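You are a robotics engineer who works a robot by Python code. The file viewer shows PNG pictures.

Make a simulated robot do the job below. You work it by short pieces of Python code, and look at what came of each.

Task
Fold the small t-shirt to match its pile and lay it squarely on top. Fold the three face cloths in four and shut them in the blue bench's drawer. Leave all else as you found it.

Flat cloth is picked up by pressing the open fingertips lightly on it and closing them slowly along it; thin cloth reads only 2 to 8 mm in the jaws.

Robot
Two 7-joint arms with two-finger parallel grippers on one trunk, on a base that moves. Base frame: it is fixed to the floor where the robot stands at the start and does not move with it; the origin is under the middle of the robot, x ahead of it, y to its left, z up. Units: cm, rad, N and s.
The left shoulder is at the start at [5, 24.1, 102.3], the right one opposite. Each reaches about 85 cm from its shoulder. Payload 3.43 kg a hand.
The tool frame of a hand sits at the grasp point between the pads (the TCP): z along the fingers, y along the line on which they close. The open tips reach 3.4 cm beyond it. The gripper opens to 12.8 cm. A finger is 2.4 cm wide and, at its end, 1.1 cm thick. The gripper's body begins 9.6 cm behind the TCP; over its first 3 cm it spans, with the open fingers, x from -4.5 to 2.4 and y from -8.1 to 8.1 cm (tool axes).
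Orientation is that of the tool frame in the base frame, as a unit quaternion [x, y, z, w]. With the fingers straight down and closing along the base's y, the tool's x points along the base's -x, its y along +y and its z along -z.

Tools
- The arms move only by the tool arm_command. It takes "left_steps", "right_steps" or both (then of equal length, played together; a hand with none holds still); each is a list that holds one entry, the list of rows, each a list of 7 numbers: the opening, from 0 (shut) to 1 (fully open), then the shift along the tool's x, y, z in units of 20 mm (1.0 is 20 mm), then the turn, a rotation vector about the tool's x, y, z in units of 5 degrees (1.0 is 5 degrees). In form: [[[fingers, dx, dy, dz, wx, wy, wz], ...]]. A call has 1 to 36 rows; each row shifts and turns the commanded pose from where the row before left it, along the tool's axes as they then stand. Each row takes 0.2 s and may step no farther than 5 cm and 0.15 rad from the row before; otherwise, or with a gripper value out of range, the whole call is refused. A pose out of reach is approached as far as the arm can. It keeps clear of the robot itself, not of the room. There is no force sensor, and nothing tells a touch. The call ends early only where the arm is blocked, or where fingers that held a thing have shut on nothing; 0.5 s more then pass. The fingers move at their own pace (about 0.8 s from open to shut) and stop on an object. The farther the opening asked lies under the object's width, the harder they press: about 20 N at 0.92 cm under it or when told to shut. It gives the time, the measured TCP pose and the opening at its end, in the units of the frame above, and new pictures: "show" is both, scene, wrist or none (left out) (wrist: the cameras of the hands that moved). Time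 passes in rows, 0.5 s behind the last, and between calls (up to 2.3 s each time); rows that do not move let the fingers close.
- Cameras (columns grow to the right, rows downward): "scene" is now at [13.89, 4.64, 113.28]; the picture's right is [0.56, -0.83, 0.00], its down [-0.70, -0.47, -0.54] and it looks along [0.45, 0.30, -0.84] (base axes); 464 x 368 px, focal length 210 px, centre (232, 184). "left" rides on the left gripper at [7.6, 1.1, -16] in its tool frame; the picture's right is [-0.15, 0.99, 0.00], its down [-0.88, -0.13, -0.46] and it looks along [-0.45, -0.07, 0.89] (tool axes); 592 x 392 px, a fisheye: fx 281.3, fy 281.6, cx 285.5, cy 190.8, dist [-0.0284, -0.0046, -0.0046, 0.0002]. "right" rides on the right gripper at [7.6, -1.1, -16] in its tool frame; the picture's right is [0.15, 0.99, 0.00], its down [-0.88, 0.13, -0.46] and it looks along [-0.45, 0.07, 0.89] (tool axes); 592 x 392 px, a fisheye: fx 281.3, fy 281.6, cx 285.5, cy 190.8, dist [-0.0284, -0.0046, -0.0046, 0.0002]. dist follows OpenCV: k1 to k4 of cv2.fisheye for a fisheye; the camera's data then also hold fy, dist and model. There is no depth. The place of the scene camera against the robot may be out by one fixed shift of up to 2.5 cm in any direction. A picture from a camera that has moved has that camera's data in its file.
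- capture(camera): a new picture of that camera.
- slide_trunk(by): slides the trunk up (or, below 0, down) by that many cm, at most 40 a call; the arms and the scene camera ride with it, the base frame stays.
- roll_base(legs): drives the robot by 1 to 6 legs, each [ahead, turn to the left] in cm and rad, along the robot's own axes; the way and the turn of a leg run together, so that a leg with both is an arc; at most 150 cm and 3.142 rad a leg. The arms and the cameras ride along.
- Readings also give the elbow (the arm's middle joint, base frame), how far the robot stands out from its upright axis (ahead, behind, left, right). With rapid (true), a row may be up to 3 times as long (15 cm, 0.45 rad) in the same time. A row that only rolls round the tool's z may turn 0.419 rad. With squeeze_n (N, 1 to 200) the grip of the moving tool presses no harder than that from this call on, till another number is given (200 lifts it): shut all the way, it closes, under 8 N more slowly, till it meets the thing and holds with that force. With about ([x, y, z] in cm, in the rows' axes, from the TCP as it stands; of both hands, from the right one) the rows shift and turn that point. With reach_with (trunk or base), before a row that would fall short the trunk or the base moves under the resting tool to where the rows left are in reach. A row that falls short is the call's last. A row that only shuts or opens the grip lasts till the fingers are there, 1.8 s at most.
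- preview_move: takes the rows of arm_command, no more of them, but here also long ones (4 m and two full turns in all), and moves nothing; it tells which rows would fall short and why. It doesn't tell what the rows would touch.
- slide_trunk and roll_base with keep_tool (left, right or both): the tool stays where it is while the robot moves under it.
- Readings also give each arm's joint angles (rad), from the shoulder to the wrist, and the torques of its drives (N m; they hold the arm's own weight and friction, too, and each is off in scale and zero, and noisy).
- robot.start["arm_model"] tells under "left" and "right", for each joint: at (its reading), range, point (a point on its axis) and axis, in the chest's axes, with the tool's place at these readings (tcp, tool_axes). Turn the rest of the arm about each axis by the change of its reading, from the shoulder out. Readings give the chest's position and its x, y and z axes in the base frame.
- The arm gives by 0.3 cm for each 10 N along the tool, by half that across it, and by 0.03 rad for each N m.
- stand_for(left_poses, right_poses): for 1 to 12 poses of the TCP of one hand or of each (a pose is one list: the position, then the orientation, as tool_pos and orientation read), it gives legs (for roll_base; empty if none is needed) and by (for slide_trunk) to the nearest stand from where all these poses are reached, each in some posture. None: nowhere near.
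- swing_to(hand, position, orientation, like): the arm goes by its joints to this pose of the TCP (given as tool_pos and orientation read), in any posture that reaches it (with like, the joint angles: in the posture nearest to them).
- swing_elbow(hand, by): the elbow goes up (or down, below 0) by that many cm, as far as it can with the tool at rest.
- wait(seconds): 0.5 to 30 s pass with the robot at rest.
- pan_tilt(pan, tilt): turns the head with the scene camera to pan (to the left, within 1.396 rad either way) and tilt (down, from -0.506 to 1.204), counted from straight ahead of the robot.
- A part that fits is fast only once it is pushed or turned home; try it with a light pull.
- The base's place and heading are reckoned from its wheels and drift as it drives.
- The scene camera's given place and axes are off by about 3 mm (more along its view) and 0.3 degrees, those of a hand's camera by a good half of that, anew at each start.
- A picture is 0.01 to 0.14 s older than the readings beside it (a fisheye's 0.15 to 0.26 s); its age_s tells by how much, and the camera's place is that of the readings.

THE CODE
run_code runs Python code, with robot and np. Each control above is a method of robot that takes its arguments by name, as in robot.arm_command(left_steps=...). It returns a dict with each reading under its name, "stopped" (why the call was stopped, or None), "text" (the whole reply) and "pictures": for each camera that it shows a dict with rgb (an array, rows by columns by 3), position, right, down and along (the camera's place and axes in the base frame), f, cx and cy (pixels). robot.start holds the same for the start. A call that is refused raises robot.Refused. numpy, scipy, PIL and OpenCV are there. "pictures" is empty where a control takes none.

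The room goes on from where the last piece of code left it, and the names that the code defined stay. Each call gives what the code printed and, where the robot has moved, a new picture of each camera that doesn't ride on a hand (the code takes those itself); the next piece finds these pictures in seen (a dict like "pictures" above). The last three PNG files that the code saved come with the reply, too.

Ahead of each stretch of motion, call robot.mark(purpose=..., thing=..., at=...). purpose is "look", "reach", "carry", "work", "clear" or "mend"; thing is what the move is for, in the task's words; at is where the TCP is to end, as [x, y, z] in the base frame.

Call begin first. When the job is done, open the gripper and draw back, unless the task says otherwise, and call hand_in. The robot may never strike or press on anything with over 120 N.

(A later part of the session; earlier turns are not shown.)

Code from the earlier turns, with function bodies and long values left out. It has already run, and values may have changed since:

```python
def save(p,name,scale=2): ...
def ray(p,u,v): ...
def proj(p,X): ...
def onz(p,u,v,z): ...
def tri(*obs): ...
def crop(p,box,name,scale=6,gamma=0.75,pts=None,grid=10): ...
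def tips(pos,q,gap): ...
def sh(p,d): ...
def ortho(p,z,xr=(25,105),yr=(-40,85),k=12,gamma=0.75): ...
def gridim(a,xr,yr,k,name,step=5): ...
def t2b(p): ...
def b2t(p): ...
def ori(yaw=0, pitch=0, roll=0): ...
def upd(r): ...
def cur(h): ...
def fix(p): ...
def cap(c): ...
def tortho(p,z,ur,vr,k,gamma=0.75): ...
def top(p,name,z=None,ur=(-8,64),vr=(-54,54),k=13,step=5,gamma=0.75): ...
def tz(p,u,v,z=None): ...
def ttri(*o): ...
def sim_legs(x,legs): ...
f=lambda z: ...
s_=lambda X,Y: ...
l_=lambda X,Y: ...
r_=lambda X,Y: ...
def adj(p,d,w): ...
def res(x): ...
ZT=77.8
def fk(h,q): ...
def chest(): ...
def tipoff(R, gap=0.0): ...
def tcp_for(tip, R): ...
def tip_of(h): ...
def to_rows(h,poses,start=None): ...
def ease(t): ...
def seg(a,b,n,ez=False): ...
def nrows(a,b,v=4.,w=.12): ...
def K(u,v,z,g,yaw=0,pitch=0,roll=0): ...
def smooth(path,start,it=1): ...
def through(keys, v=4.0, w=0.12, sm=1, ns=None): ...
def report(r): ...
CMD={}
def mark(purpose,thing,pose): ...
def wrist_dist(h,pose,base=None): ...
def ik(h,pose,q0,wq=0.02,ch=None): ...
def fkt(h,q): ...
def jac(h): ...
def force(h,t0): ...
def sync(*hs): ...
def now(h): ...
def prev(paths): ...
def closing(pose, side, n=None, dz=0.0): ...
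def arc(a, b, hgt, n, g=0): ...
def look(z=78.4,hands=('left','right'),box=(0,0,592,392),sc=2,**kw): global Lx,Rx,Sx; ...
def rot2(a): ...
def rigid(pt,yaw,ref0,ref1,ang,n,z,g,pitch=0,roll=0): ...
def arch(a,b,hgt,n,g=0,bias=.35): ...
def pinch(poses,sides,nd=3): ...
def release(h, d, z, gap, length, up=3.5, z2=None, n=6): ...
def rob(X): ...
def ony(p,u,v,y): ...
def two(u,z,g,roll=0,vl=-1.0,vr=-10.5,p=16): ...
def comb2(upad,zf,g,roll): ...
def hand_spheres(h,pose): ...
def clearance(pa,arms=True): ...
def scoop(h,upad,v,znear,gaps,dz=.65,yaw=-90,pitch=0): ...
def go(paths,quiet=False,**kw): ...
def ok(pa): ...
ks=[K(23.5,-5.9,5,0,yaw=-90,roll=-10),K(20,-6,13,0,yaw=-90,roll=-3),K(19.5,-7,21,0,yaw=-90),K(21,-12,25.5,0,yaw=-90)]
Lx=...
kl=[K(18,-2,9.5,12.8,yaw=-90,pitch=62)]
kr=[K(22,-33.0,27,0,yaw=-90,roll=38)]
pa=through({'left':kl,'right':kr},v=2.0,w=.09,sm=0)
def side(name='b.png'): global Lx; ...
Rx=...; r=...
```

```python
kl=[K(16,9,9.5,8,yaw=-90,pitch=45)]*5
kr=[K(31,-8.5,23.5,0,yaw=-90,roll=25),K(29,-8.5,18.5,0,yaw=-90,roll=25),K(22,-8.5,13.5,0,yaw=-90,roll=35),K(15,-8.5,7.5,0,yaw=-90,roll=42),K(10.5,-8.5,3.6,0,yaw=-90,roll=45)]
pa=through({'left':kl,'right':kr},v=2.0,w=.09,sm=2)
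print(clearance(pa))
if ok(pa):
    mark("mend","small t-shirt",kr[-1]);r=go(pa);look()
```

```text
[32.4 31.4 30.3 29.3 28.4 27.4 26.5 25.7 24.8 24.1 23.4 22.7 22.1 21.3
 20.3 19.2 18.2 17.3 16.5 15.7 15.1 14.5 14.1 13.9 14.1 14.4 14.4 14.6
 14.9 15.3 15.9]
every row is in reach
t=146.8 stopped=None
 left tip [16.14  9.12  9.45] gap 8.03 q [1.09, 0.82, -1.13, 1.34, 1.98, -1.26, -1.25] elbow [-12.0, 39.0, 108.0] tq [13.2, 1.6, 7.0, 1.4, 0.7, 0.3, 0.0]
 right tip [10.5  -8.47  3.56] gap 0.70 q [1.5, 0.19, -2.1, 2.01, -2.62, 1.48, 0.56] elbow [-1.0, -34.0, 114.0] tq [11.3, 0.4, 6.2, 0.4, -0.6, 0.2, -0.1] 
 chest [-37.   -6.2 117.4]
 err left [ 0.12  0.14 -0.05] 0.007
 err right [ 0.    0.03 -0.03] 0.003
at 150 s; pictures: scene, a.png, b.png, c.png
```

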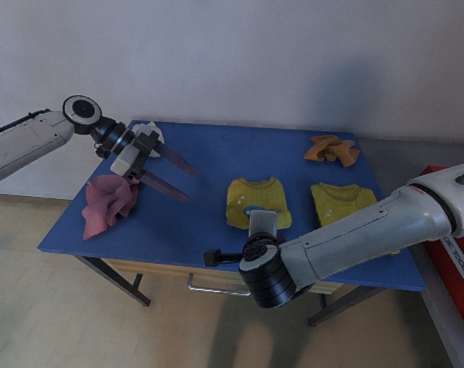

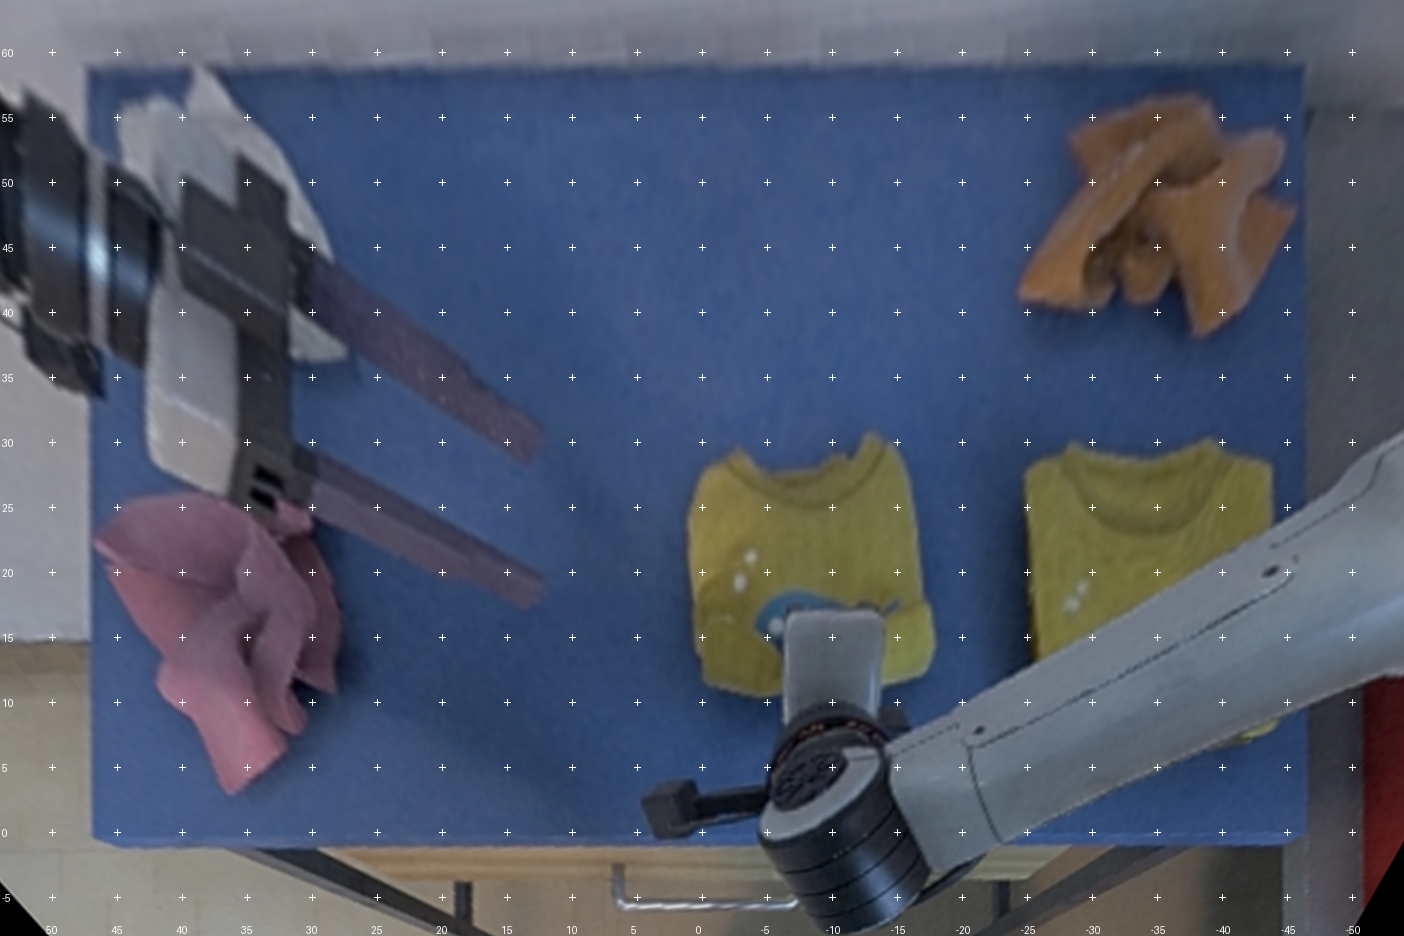

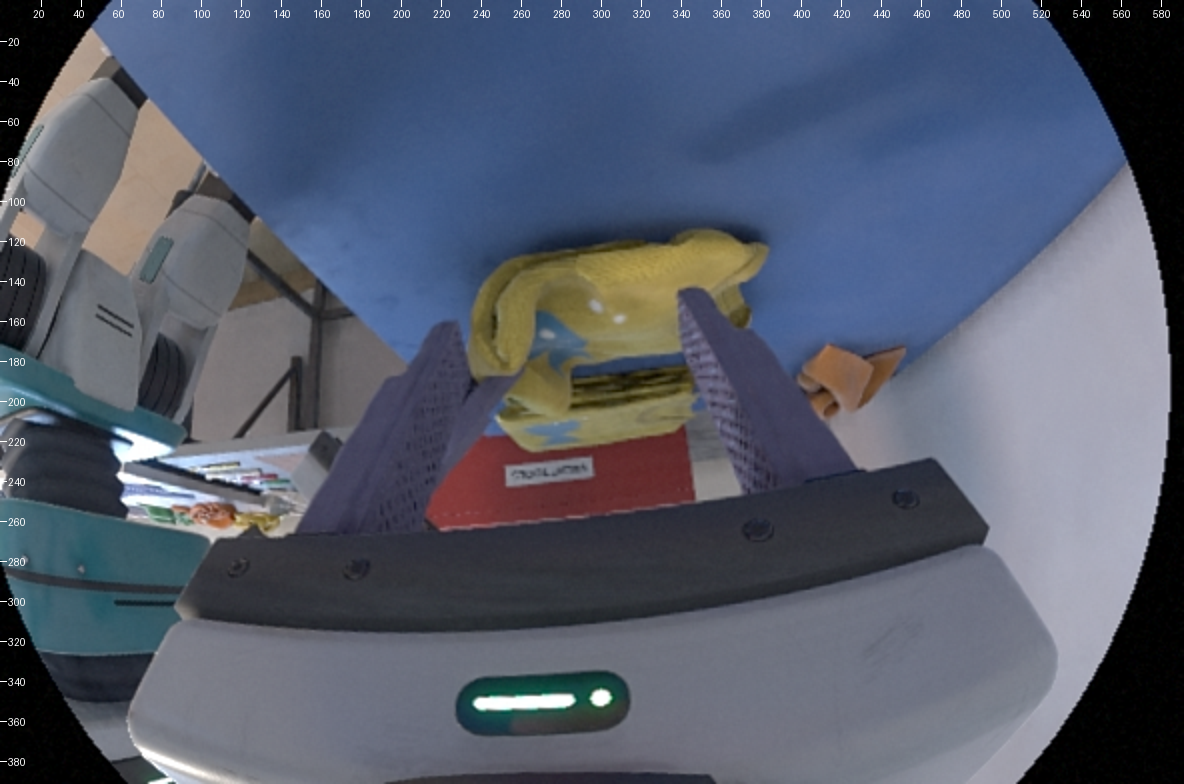

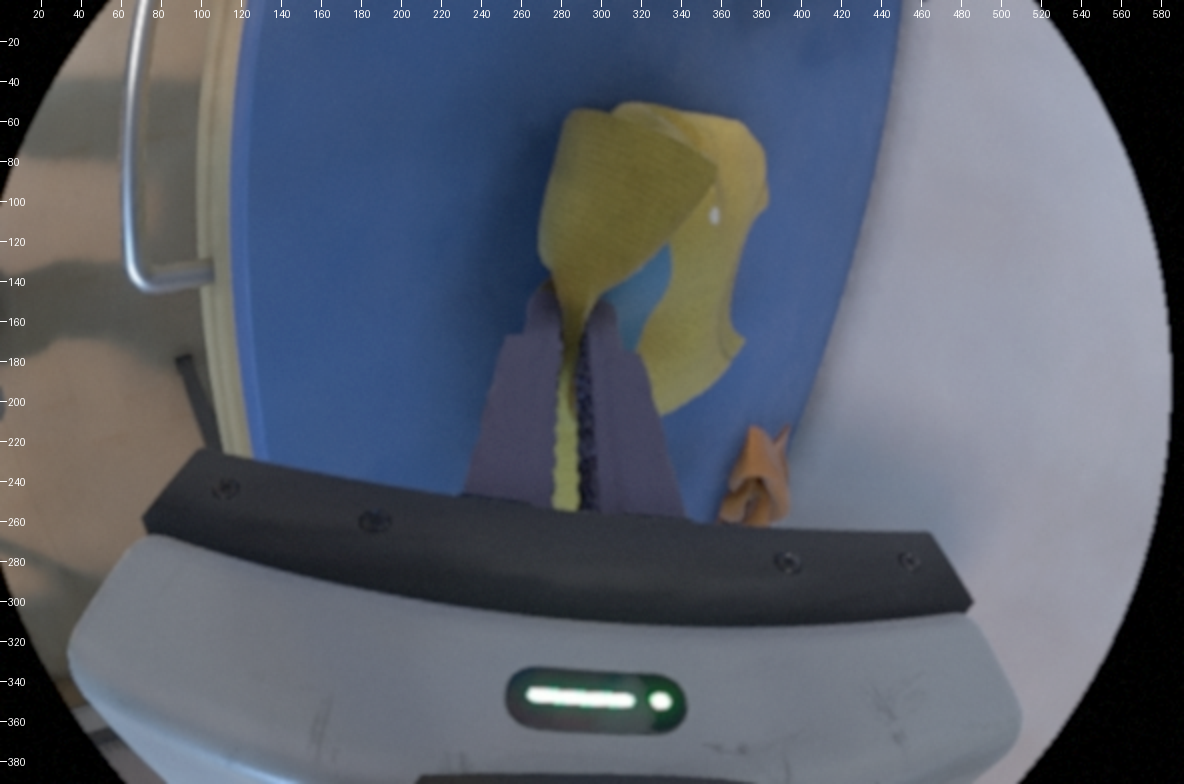

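```python
ks=[K(10.3,-8.5,2.4,0,yaw=-90,roll=45),K(10.2,-8.5,1.7,0,yaw=-90,roll=45),K(10.4,-8.5,1.8,1.6,yaw=-90,roll=44),K(10.5,-8.5,1.9,2.2,yaw=-90,roll=42),K(10.3,-8.5,1.9,2.2,yaw=-90,roll=40)]
ks+=seg(ks[-1],K(4.0,-8.5,1.7,2.2,yaw=-90,roll=25),7)+[K(3.2,-8.6,3,2.6,yaw=-90,roll=21),K(3,-9,5.5,3,yaw=-90,roll=16)]
pa={'right':ks}
if ok(pa):
    mark("clear","small t-shirt",ks[-1]);r=go(pa);look()
```

```text
every row is in reach
t=154.4 stopped=None
 left tip [16.13  9.11  9.46] gap 8.03 q [1.09, 0.82, -1.13, 1.34, 1.98, -1.26, -1.25] elbow [-12.0, 39.0, 108.0] tq [13.5, 1.9, 6.8, 1.6, 0.7, 0.3, 0.1]
 right tip [ 3.02 -8.97  5.56] gap 3.01 q [1.6, 0.31, -1.87, 2.03, -1.96, 1.35, 0.23] elbow [-2.0, -38.0, 118.0] tq [10.7, -0.2, 6.0, -0.4, -0.4, 0.1, -0.0] 
 chest [-37.   -6.2 117.4]
 err right [0.02 0.02 0.06] 0.003
at 154 s; pictures: scene, a.png, b.png, c.png
```

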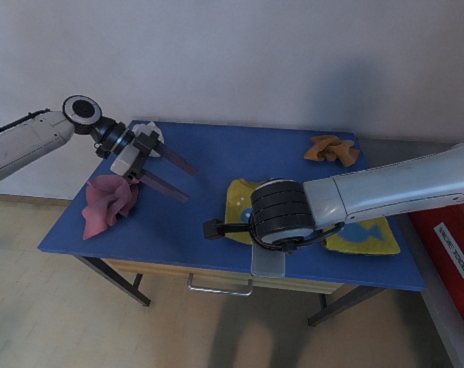

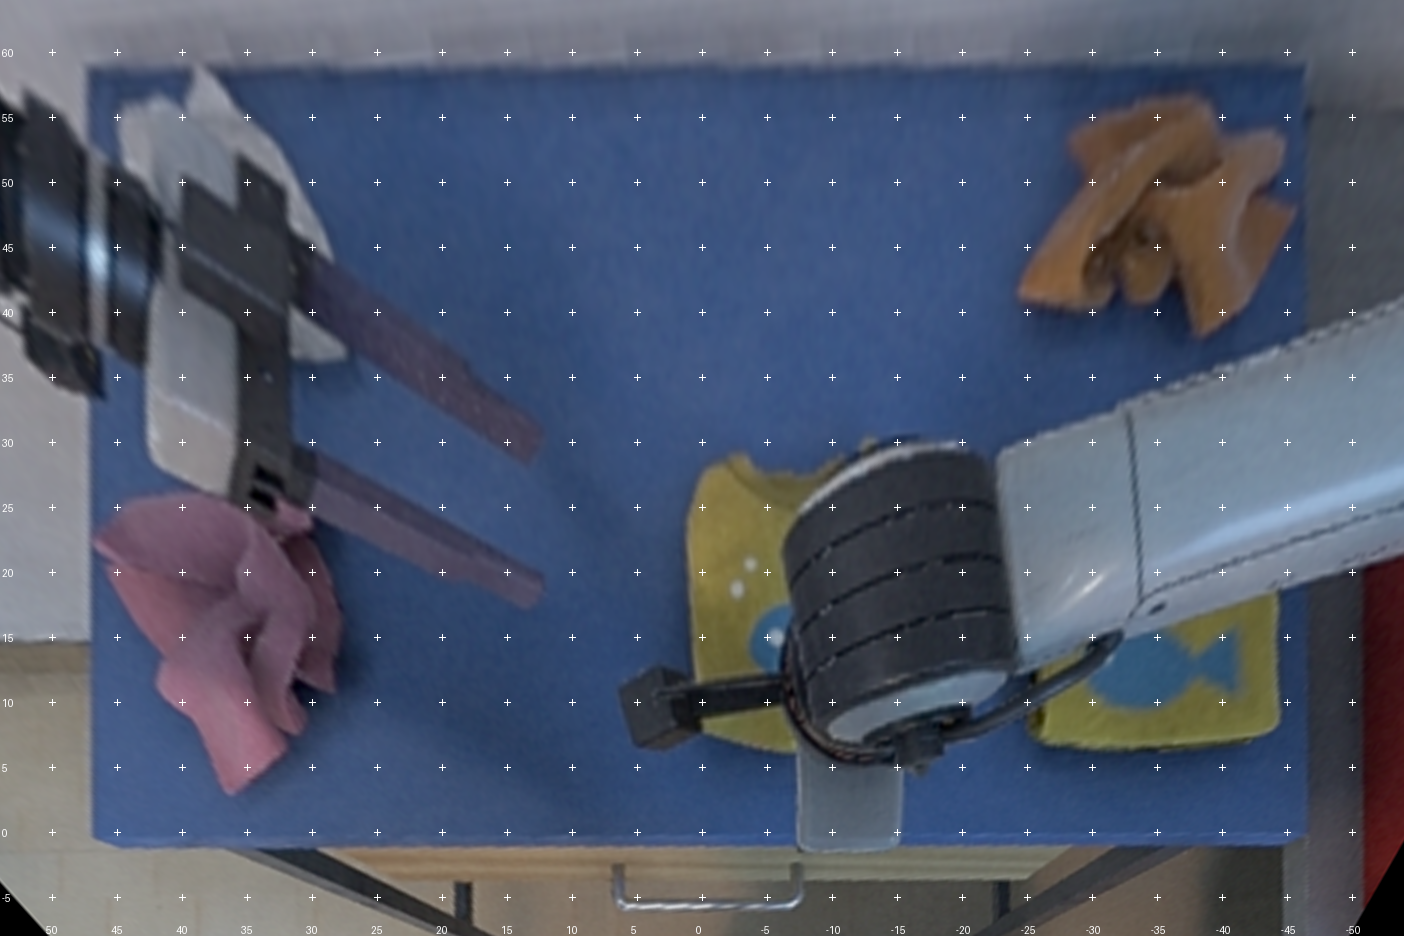

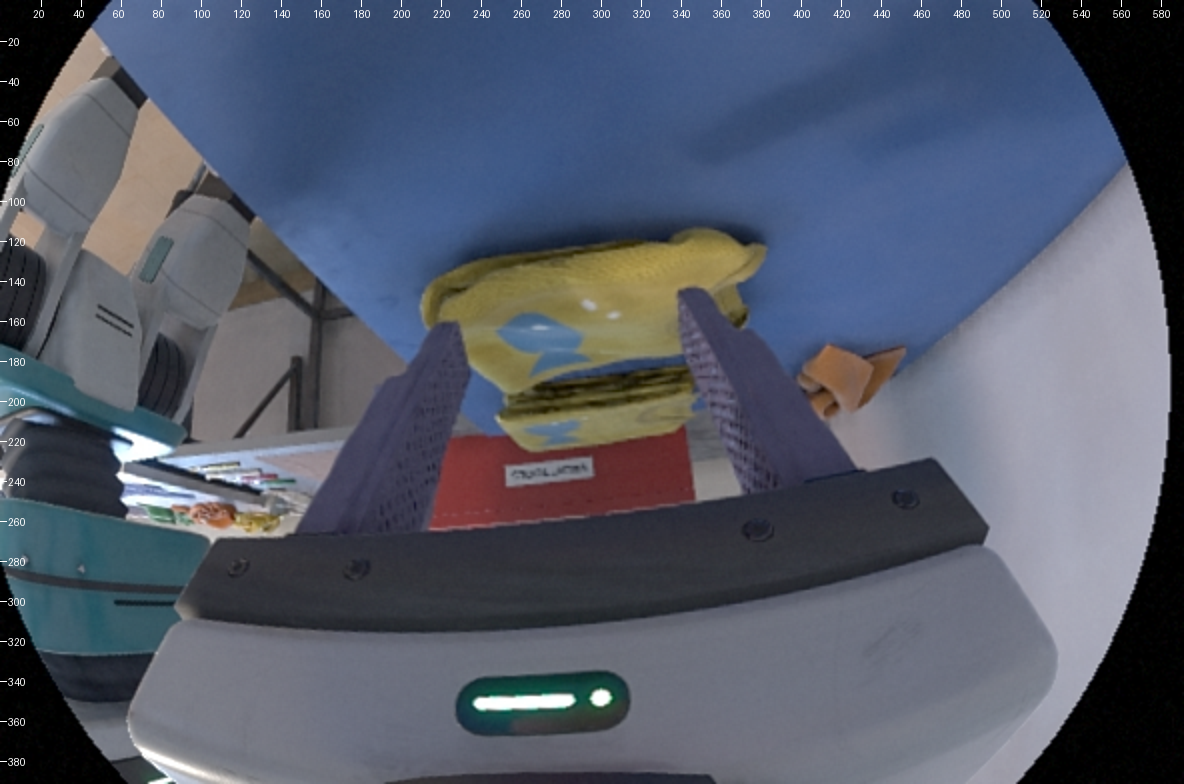

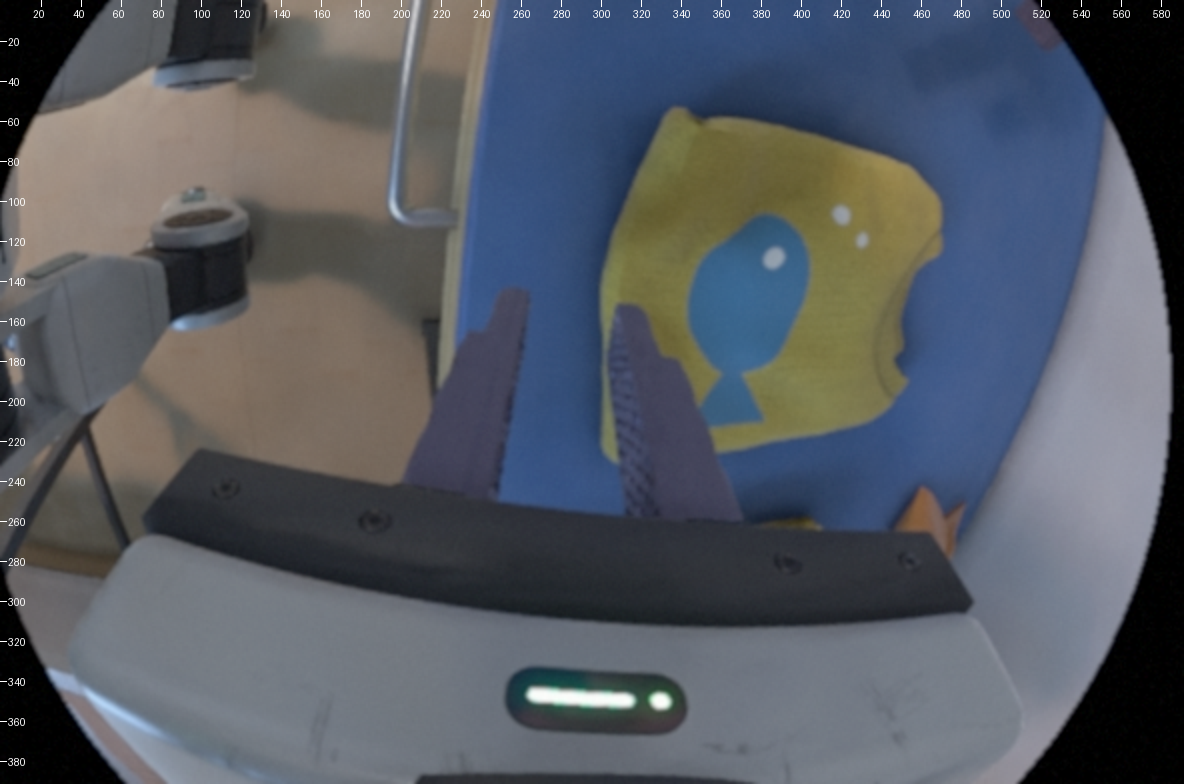

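```python
im=crop(Lx,(200,100,400,210),'b.png',8,gamma=.6);im.rotate(180).save('b.png')
top(Rx,'c.png',z=79.6,ur=(2,32),vr=(-22,6),k=36,step=2,gamma=.6)
```

```text
at 154 s; pictures: b.png, c.png
```

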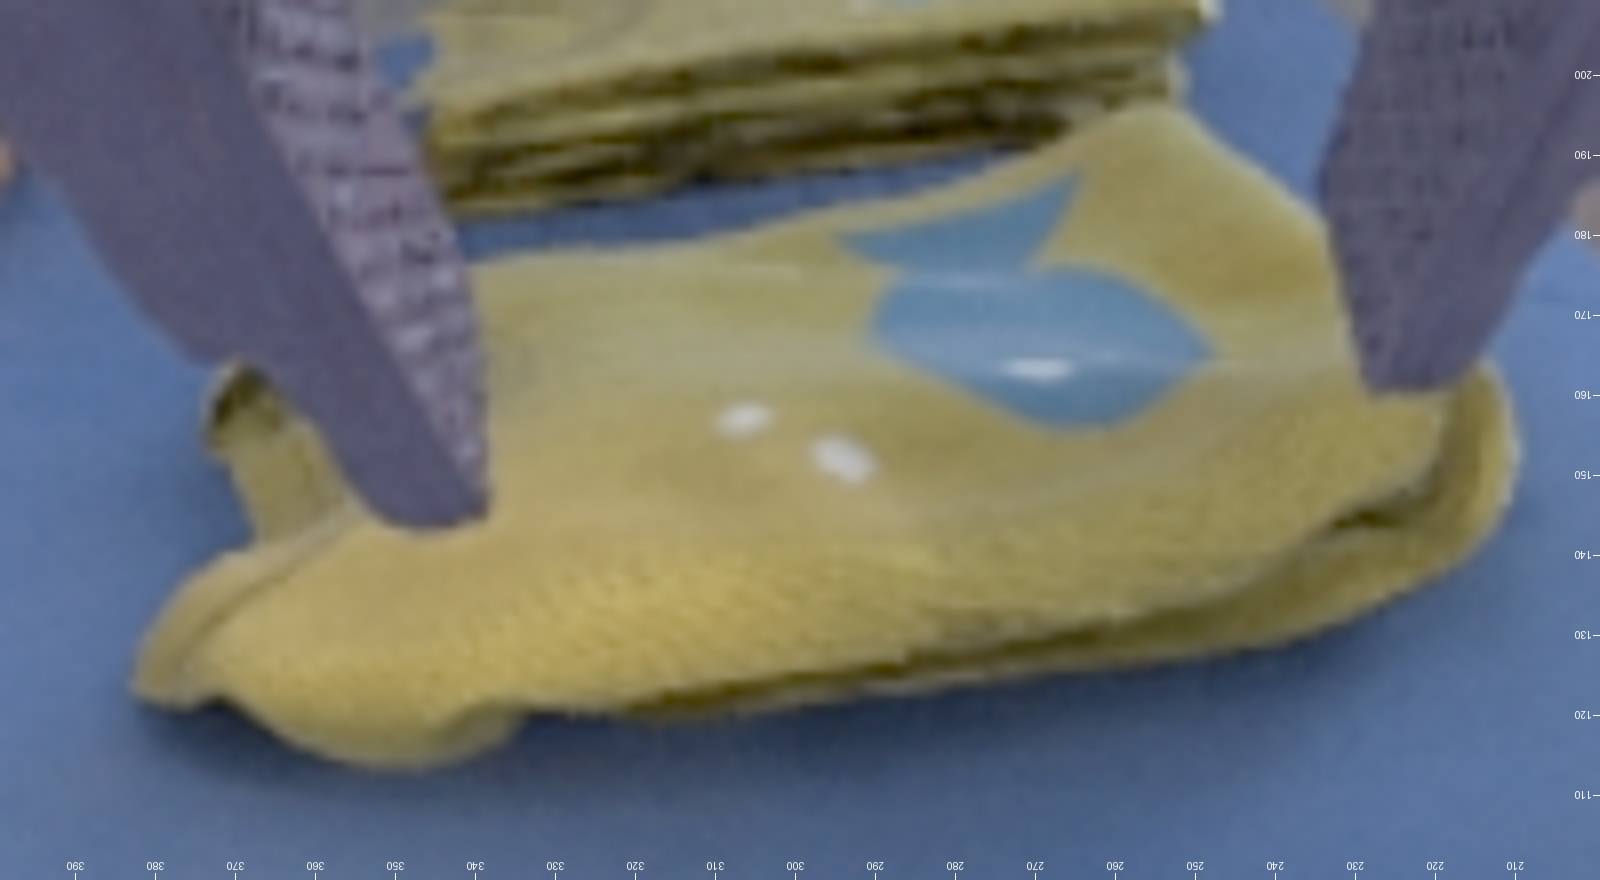

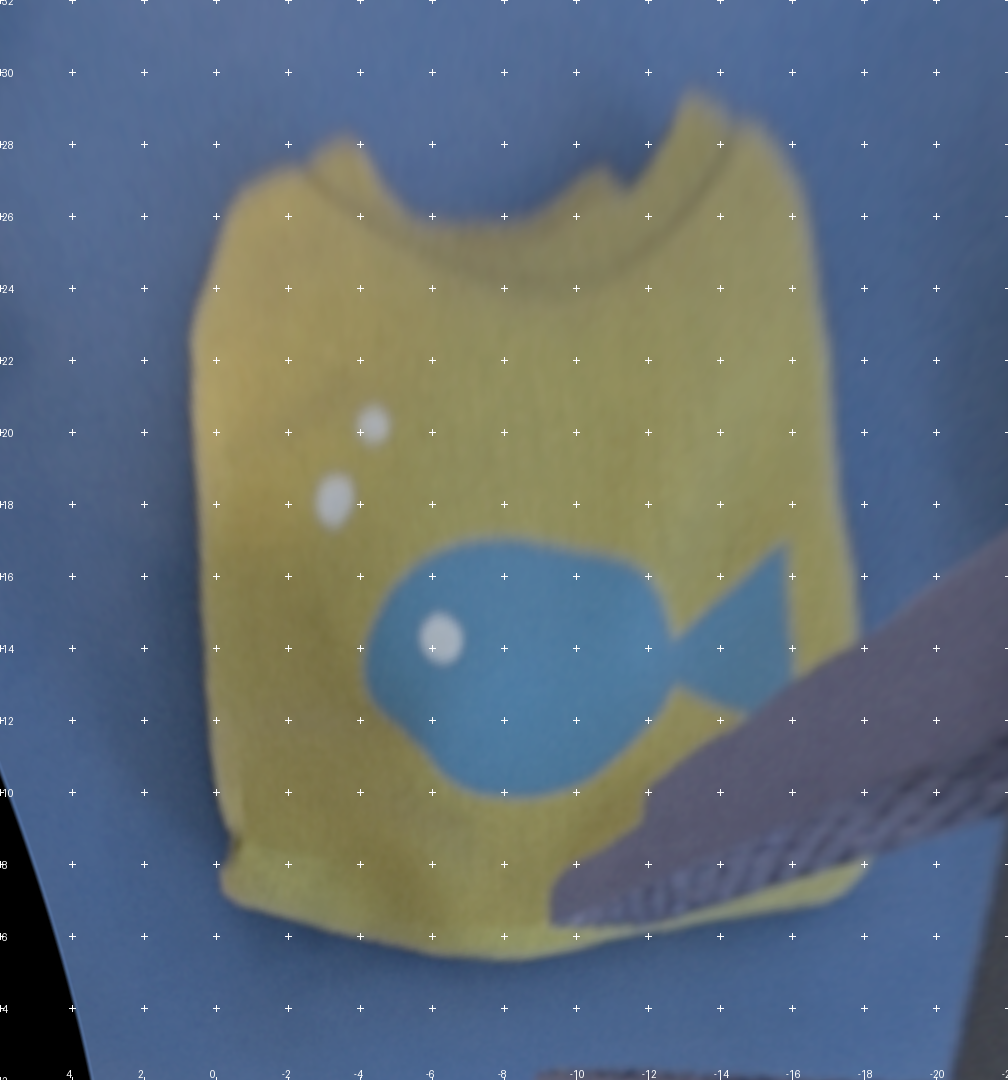

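```python
print(ttri((Lx,212,160),(Rx,336,55)),ttri((Lx,254,195),(Rx,304,229)),ttri((Lx,269.5,163.5),(Rx,386.5,128.5)),ttri((Lx,294,152),(Rx,420,107)),ttri((Lx,382,124),(Rx,468,125)))
lib6=r'''
def fingerpose(u,v,z,g,side,yaw=-90,pitch=0,roll=0,ge=None):
    # pad's tip centre of the finger on tool side*y at (u,v); that finger's lowest corner z above ZT
    R=ori(yaw,pitch,roll);ge=g if ge is None else ge
    pad=R.apply([0,side*ge/2,3.4])
    low=min(R.apply([sx*1.1,side*(ge/2+t),3.4])[2] for sx in(-1,1) for t in(0,1.0))
    p=t2b([u,v,0])-pad;p[2]=ZT+z-low
    return (p,R,g)
'''
open('lib6.py','w').write(lib6);exec(lib6)
def pair(u,vc,z,g,roll,ge=None,half=6.0,pl=22,pr=-4):
    return fingerpose(u,vc+half,z,g,-1,pitch=pl,roll=roll,ge=ge),fingerpose(u,vc-half,z,g,-1,pitch=pr,roll=roll,ge=ge)
def P2(ks): return {'left':[k[0] for k in ks],'right':[k[1] for k in ks]}
vc=-8.7
appr=through(P2([pair(2.5,vc,3.5,5.5,42),pair(3.5,vc,.5,5.5,45)]),w=.13,sm=1,ns=[0,3])
carry=P2([pair(9.5,vc,.5,0,45,1),pair(22,vc,22,0,20,1),pair(25,-33.1,24,0,20,1),pair(18,-33.1,14,0,35,1),pair(9,-33.1,4.6,0,45,1),pair(2,-33.1,5,3,45)])
full={h:appr[h]+carry[h] for h in appr}
print(clearance(full));print(ok(full))
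for k in carry['left']:print(wrist_dist('left',k))
for k in carry['right']:print(wrist_dist('right',k))
```

```text
(array([ 6.55, -0.63, 81.78]), [0.37, 0.37]) (array([  7.86, -17.57,  80.89]), [0.92, 0.92]) (array([13.1 , -5.94, 81.13]), [0.06, 0.06]) (array([16.58, -3.18, 81.23]), [0.07, 0.07]) (array([28.92, -3.82, 78.48]), [0.15, 0.15])
[15.7 13.6 11.6  9.9  8.5  7.1  5.7  5.3  5.3  5.3  5.3  5.3  5.3  5.3
  5.3  5.3]
left hand would fall short: row 13 (row 13: the arm would meet the robot's body; short by 2.2 cm and 0.0 rad; another posture of the arm reaches the last pose; with reach_with the robot looks for a place from which the rows are in reach)
False
(33.2, array([ 29.,  13., -20.]))
(47.7, array([51., 13.,  7.]))
(60.8, array([ 54., -11.,   9.]))
(50.4, array([ 41., -11.,  -4.]))
(45.1, array([ 29., -11., -16.]))
(41.8, array([ 22., -11., -15.]))
(32.6, array([ 28., -11., -19.]))
(47.9, array([ 50., -11.,   8.]))
(50.4, array([ 53., -35.,  10.]))
(36.5, array([ 40., -35.,  -3.]))
(28.8, array([ 27., -35., -15.]))
(23.6, array([ 21., -35., -14.]))
at 154 s; pictures: scene
```

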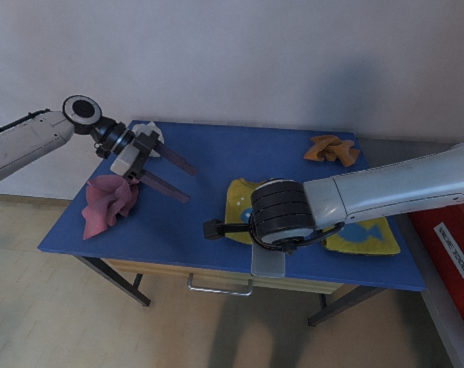

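```python
def pair(u,vc,z,g,roll,ge=None,half=6.0,pl=27,pr=0):
    return fingerpose(u,vc+half,z,g,-1,pitch=pl,roll=roll,ge=ge),fingerpose(u,vc-half,z,g,-1,pitch=pr,roll=roll,ge=ge)
vc=-8.8
appr=through(P2([pair(3.0,vc,3.0,5.8,43),pair(4.5,vc,.45,5.8,45),pair(9.2,vc,.45,5.8,45)]),w=.13,sm=1,ns=[0,2,4])
carry=P2([pair(9.5,vc,.5,0,45,1),pair(20,vc,22,0,35,1),pair(24,-33.1,24,0,38,1),pair(18,-33.1,14,0,42,1),pair(9,-33.1,4.6,0,45,1),pair(3,-33.1,5,3,42)])
full={h:appr[h]+carry[h] for h in appr}
print(clearance(full))
if ok(full):
    mark("reach","small t-shirt",appr['left'][-1]);r=go(appr);look(z=80)
```

```text
[15.7 13.5 11.6  9.8  8.4  7.   5.7  5.4  5.4  5.4  5.4  5.4  5.4  5.4
  5.3  5.4  5.4  5.4  5.4]
right hand would fall short: row 18 (row 18: joint 5 at its end (1 is at the shoulder); short by 0.7 cm and 0.0 rad; another posture of the arm reaches the last pose; with reach_with the robot looks for a place from which the rows are in reach)
at 154 s; pictures: scene
```

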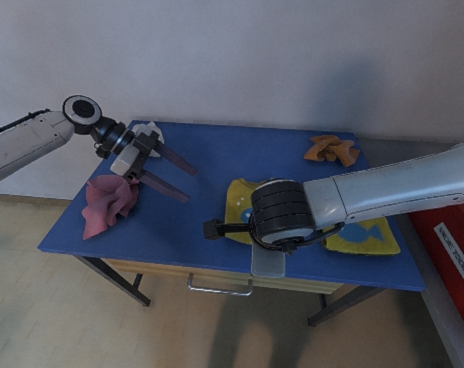

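```python
for pr_,rl in[(-12,45),(0,36),(-10,38),(-15,40)]:
    carry=P2([pair(9.5,vc,.5,0,45,1,pr=pr_),pair(20,vc,22,0,35,1,pr=pr_),pair(24,-33.1,24,0,38,1,pr=pr_),pair(18,-33.1,14,0,38,1,pr=pr_),pair(13,-33.1,8,0,rl,1,pr=pr_),pair(9,-33.1,4.6,0,rl,1,pr=pr_),pair(3,-33.1,5,3,rl-8,pr=pr_)])
    print(pr_,rl);ok(carry)
```

```text
-12 45
right hand would fall short: row 1 (row 1: joint 3, 5 at its end (1 is at the shoulder); short by 1.0 cm and 0.052 rad; another posture of the arm reaches the last pose; with reach_with the robot looks for a place from which the rows are in reach)
0 36
every row is in reach
-10 38
right hand would fall short: row 1 (row 1: joint 5 at its end (1 is at the shoulder); short by 0.7 cm and 0.035 rad; another posture of the arm reaches the last pose; with reach_with the robot looks for a place from which the rows are in reach)
-15 40
right hand would fall short: row 1 (row 1: joint 5 at its end (1 is at the shoulder); short by 1.5 cm and 0.087 rad; another posture of the arm reaches the last pose; with reach_with the robot looks for a place from which the rows are in reach)
at 154 s; pictures: scene
```

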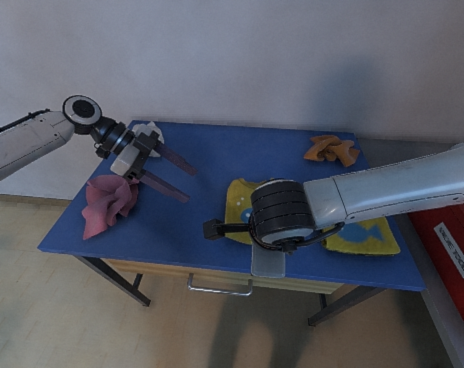

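```python
carry=P2([pair(9.5,vc,.5,0,45,1),pair(20,vc,22,0,35,1),pair(24,-33.1,24,0,38,1),pair(18,-33.1,14,0,38,1),pair(13,-33.1,8,0,36,1),pair(9,-33.1,4.6,0,36,1),pair(3,-33.1,5,3,28)])
full={h:appr[h]+carry[h] for h in appr}
if ok(full):
    mark("reach","small t-shirt",appr['left'][-1]);r=go(appr);look(z=80)
```

```text
every row is in reach
t=157.6 stopped=None
 left tip [11.38 -2.73  3.26] gap 5.82 q [0.76, 0.76, -1.36, 2.11, 0.23, -0.89, -0.23] elbow [-15.0, 38.0, 100.0] tq [9.4, 0.2, 6.2, 3.1, -0.5, 0.7, 0.0]
 right tip [ 11.32 -14.83   3.19] gap 5.83 q [1.54, 0.39, -2.19, 2.12, -2.72, 1.39, 0.55] elbow [-2.0, -40.0, 115.0] tq [10.3, 0.5, 5.5, 1.0, -0.7, 0.4, 0.0] 
 chest [-37.   -6.2 117.4]
 err left [0.12 0.09 0.06] 0.005
 err right [ 0.08 -0.04 -0.01] 0.006
at 158 s; pictures: scene, a.png, b.png, c.png
```

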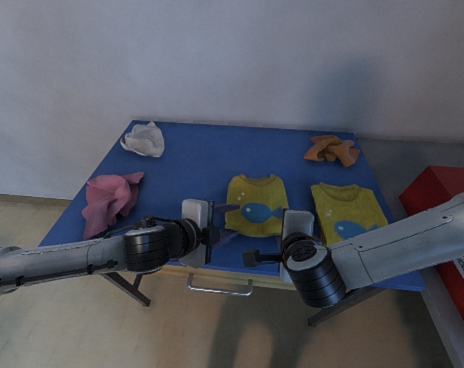

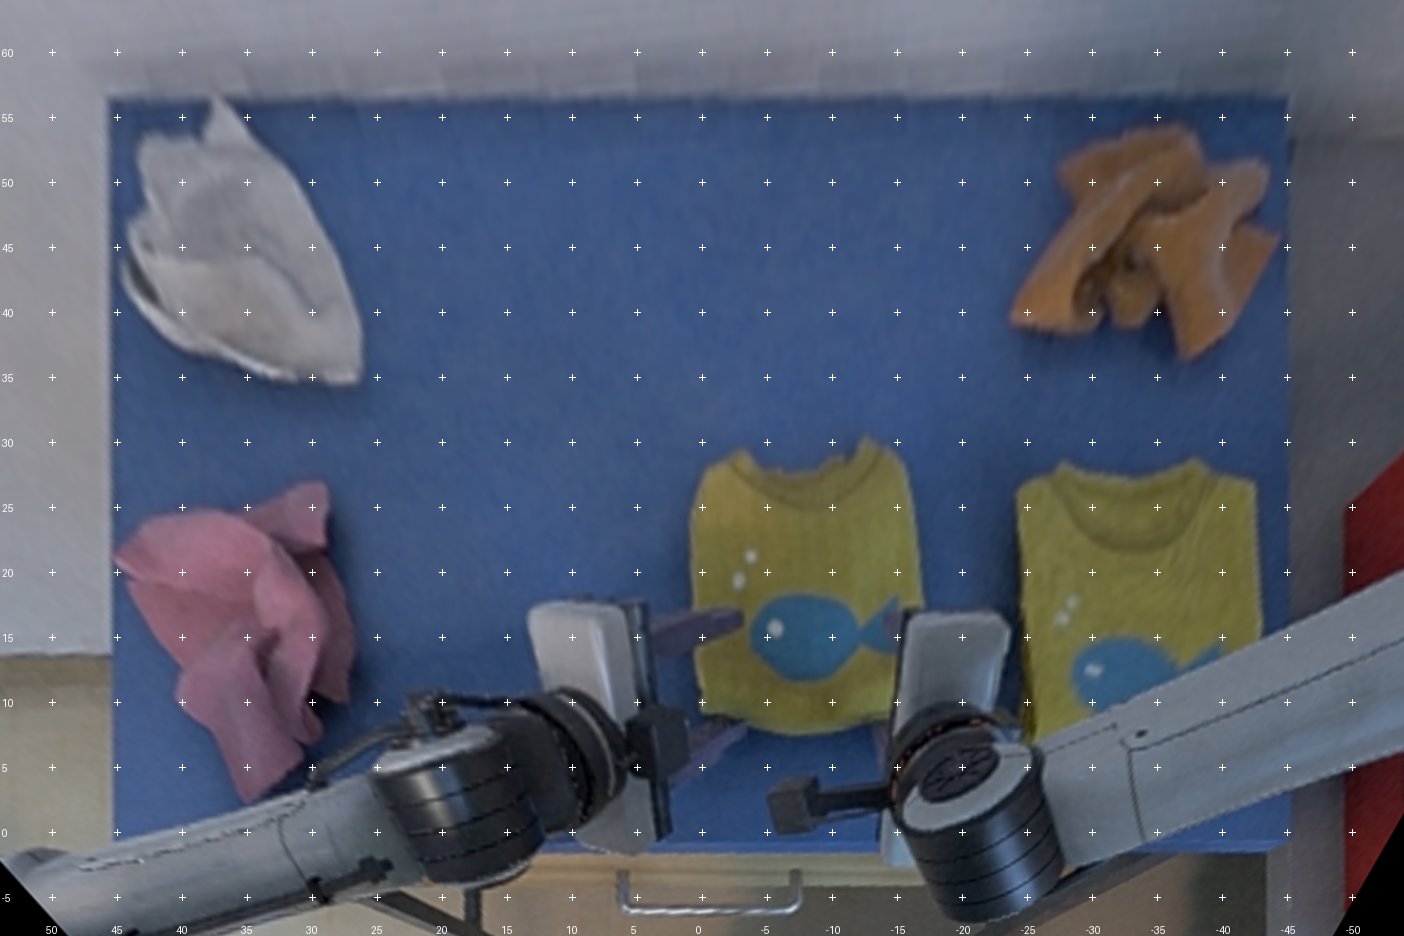

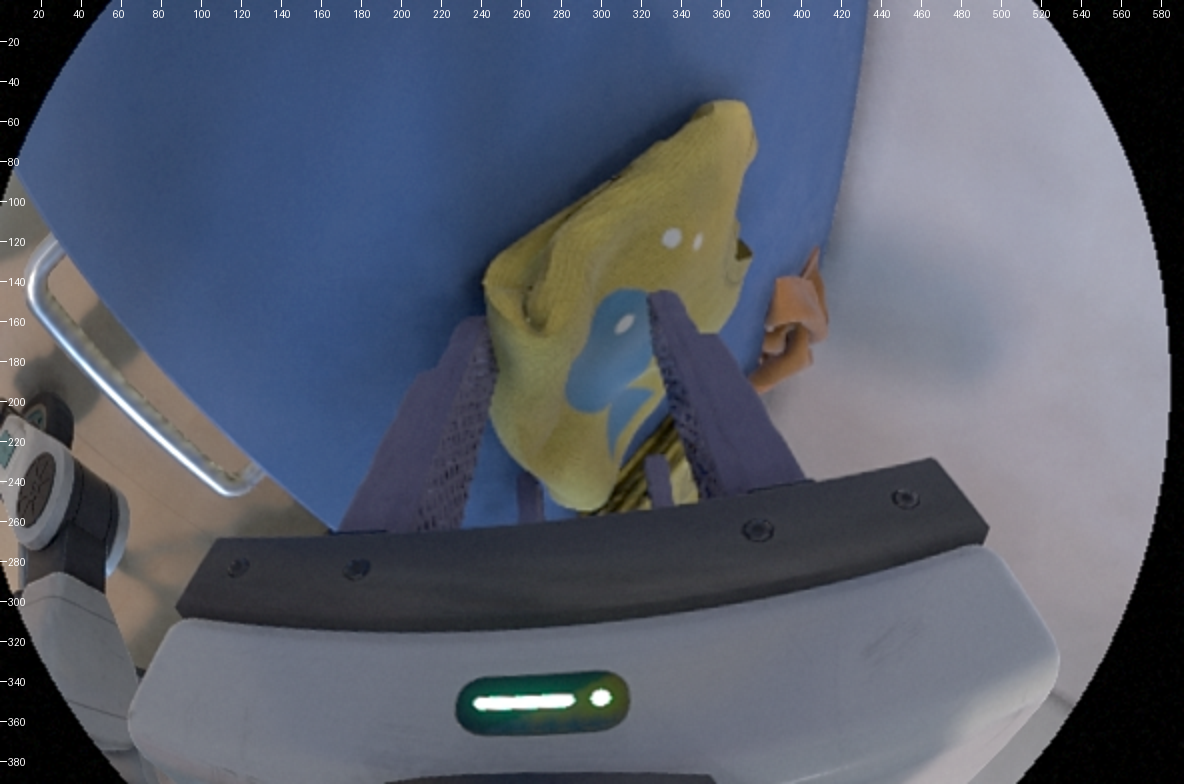

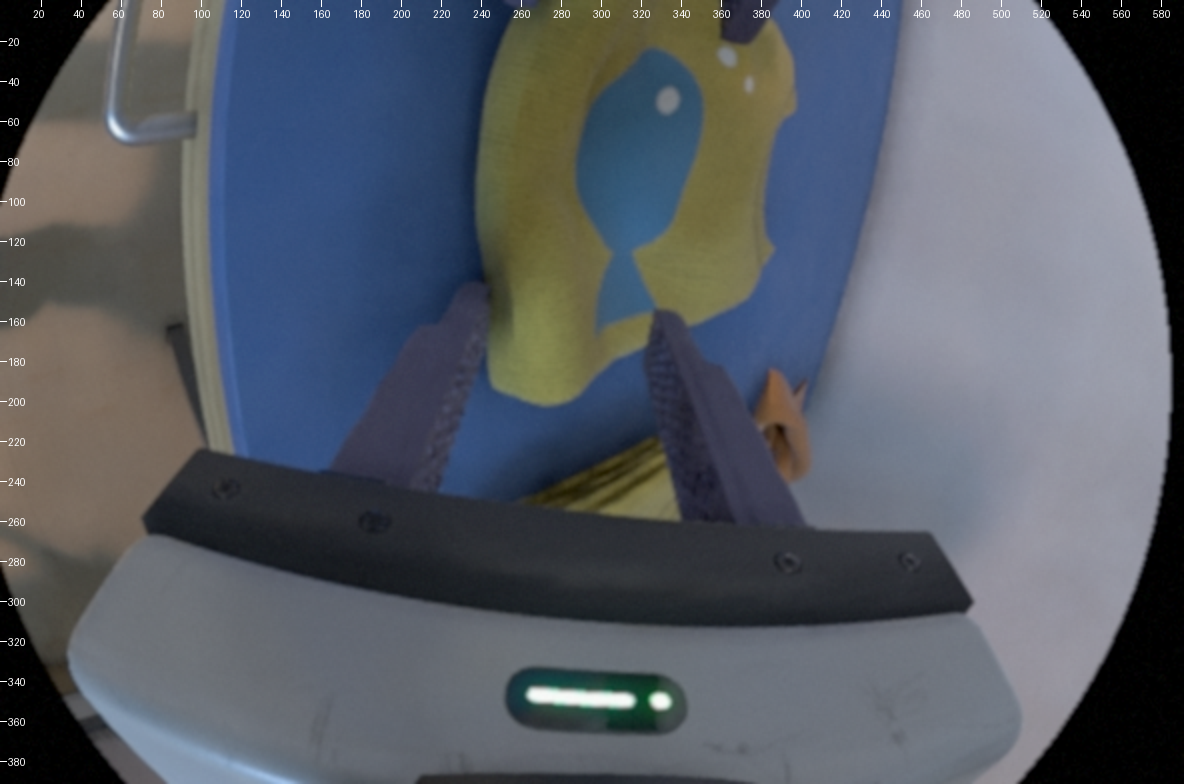

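```python
ks=[]
for g in[5.0,4.2,3.4,2.7,2.0,0,0,0]:
    ge=max(g,1.3);ks.append(pair(9.2+(5.8-ge)*.62,vc,.45,g,45,ge))
mark("reach","small t-shirt",ks[-1][0]);r=go(P2(ks));look(z=80)
```

```text
t=159.4 stopped=None
 left tip [12.56 -2.77  1.71] gap 0.79 q [0.75, 0.74, -1.36, 2.04, 0.22, -0.84, -0.24] elbow [-15.0, 37.0, 100.0] tq [9.2, 0.8, 5.8, 3.0, -0.4, 0.4, 0.0]
 right tip [ 12.48 -14.79   1.62] gap 0.76 q [1.51, 0.38, -2.2, 2.05, -2.75, 1.35, 0.54] elbow [-3.0, -40.0, 114.0] tq [11.2, 0.8, 5.2, 0.5, -0.4, 0.4, -0.0] 
 chest [-37.   -6.2 117.4]
 err left [0.11 0.06 0.1 ] 0.008
 err right [0.03 0.   0.01] 0.004
at 160 s; pictures: scene, a.png, b.png, c.png
```

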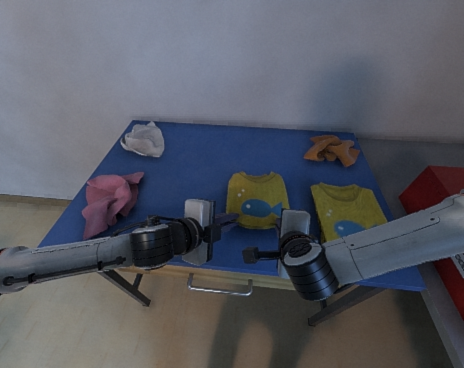

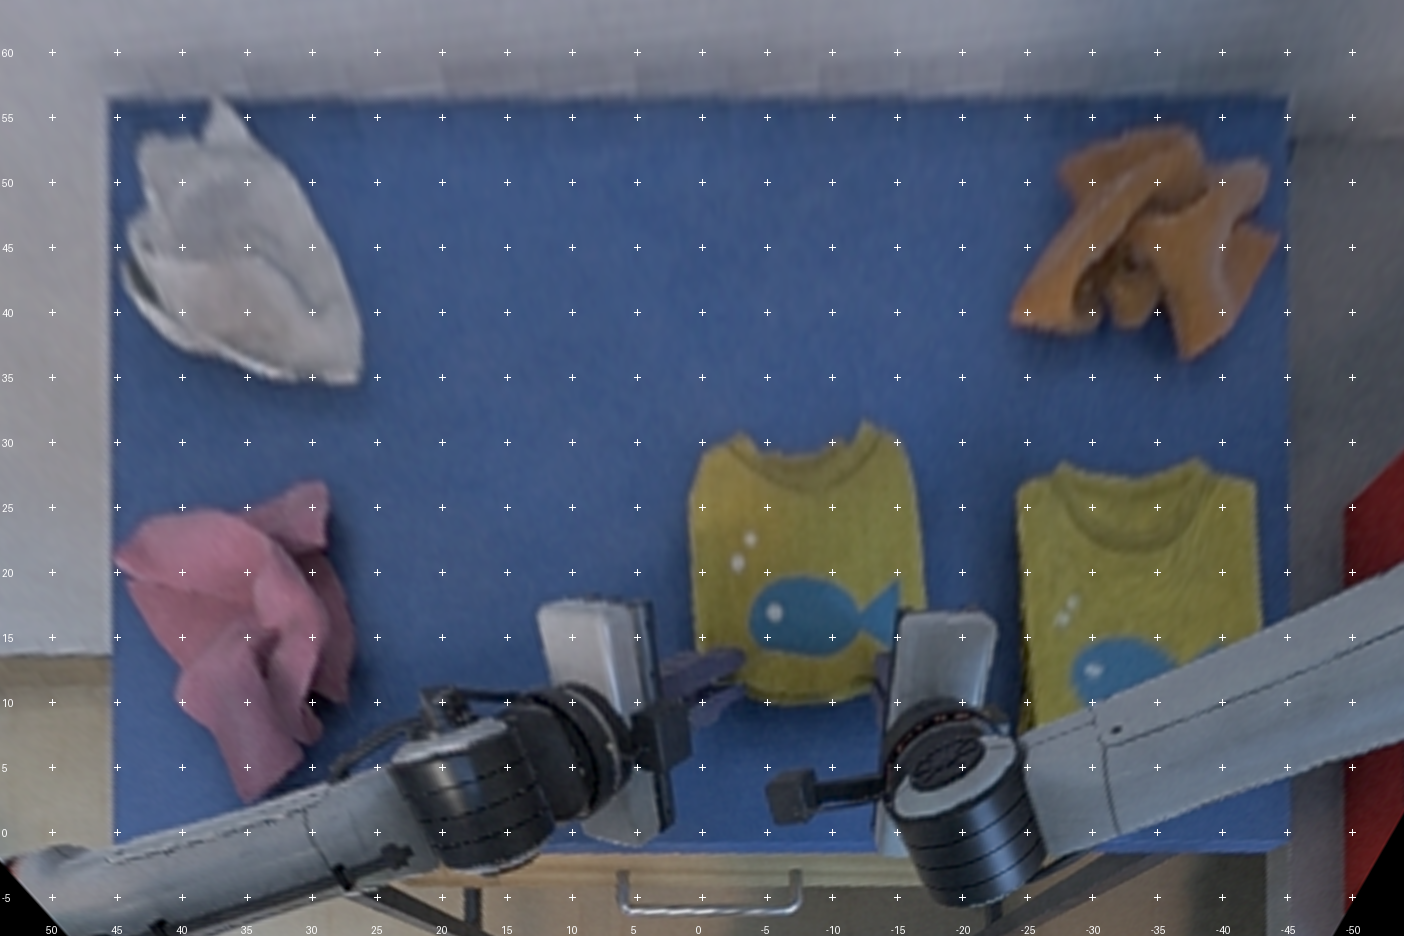

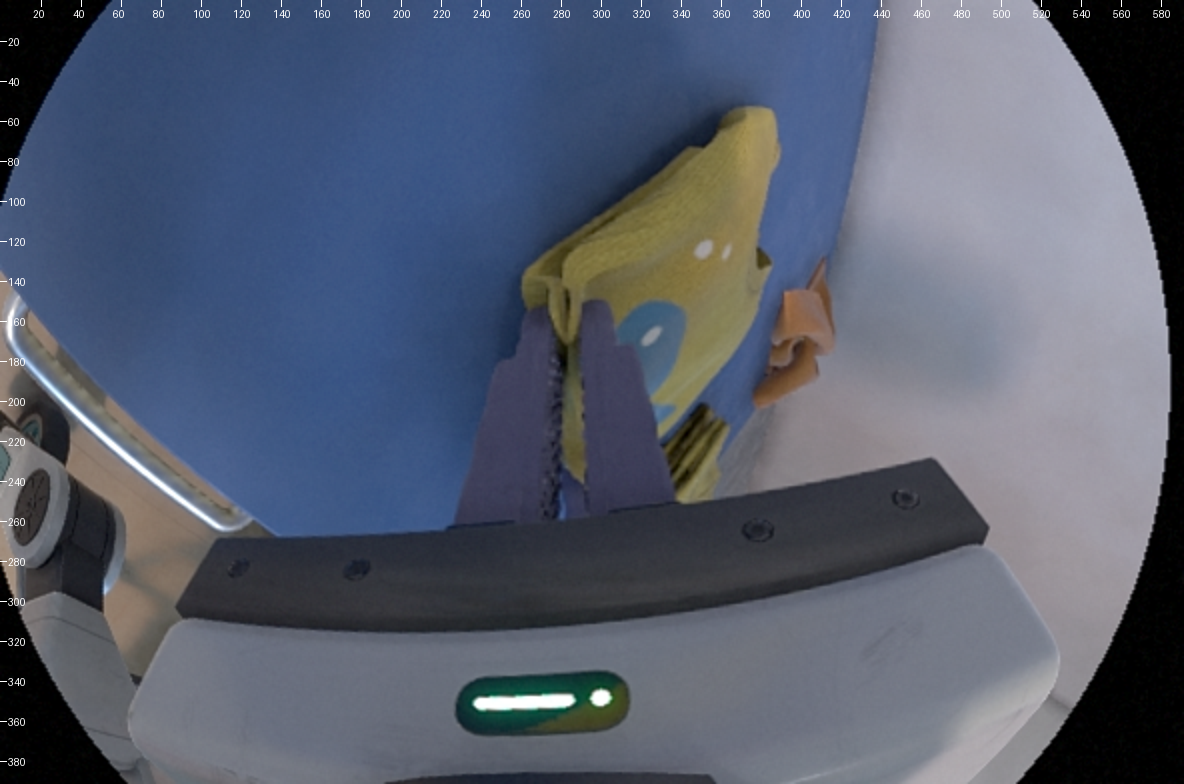

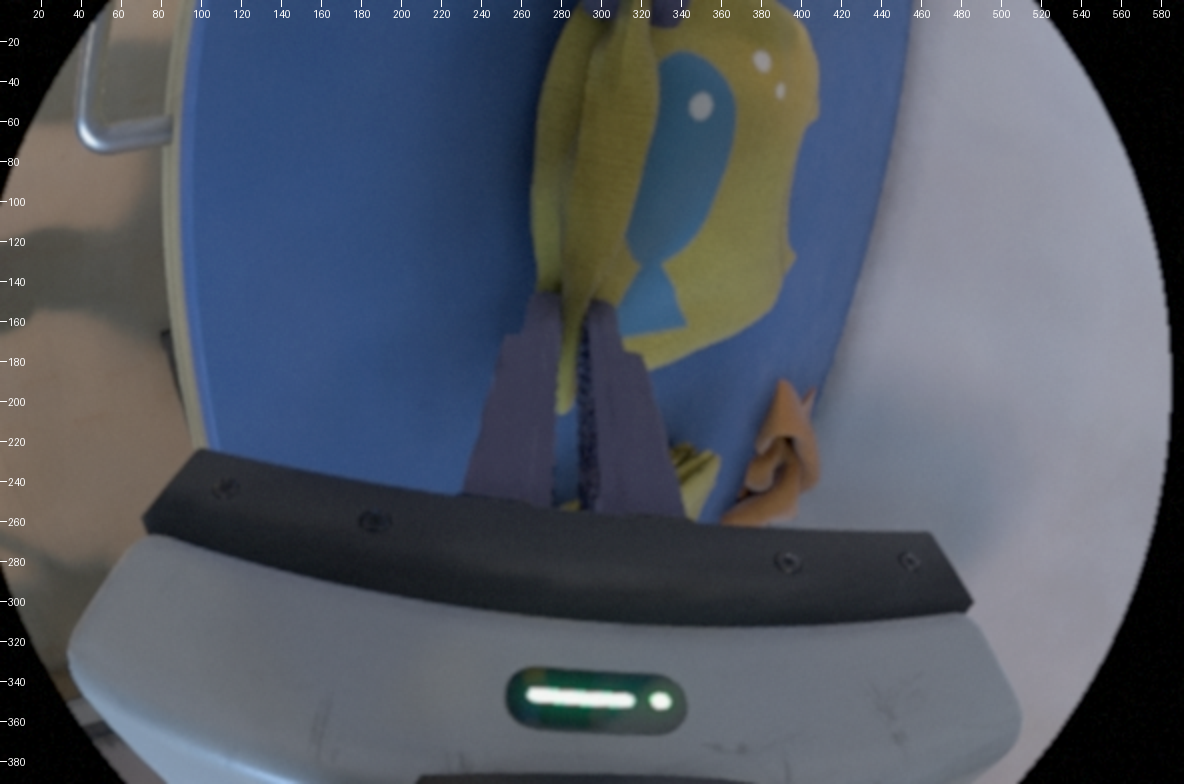

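```python
ks=[pair(13,vc,5,0,44,1.3),pair(17,vc,14,0,40,1.3),pair(22,vc-1,23.5,0,37,1.3),pair(23.5,-16,26.5,0,37,1.3),pair(24,-30,26.5,0,38,1.3),pair(24,-33.6,26,0,38,1.3)]
pa=through(P2(ks),v=2.2,sm=2)
if ok(pa):
    mark("carry","small t-shirt",pair(7.7,-33.6,4.5,0,36,1.3)[1]);r=go(pa)
    Sx=cap('scene');Lx=cap('left');Rx=cap('right')
    crop(Sx,(200,60,464,320),'a.png',4);crop(Lx,(0,0,592,392),'b.png',2,grid=20);crop(Rx,(0,0,592,392),'c.png',2,grid=20)
```

```text
every row is in reach
t=165.8 stopped=None
 left tip [ 24.73 -27.43  27.02] gap 0.79 q [1.53, -0.14, -1.27, 1.12, 0.98, -1.14, -0.46] elbow [-2.0, 12.0, 117.0] tq [15.5, -0.9, 6.6, 1.2, -0.4, 0.8, 0.0]
 right tip [ 24.66 -39.6   26.91] gap 0.75 q [2.06, 1.07, -1.93, 1.76, -1.77, 1.09, -0.81] elbow [-17.0, -57.0, 125.0] tq [10.5, -2.7, 7.8, -1.8, -0.4, -0.6, 0.0] 
 chest [-37.   -6.2 117.5]
 err left [0.2 0.2 0. ] 0.005
 err right [ 0.15  0.02 -0.1 ] 0.004
at 168 s; pictures: scene, a.png, b.png, c.png
```

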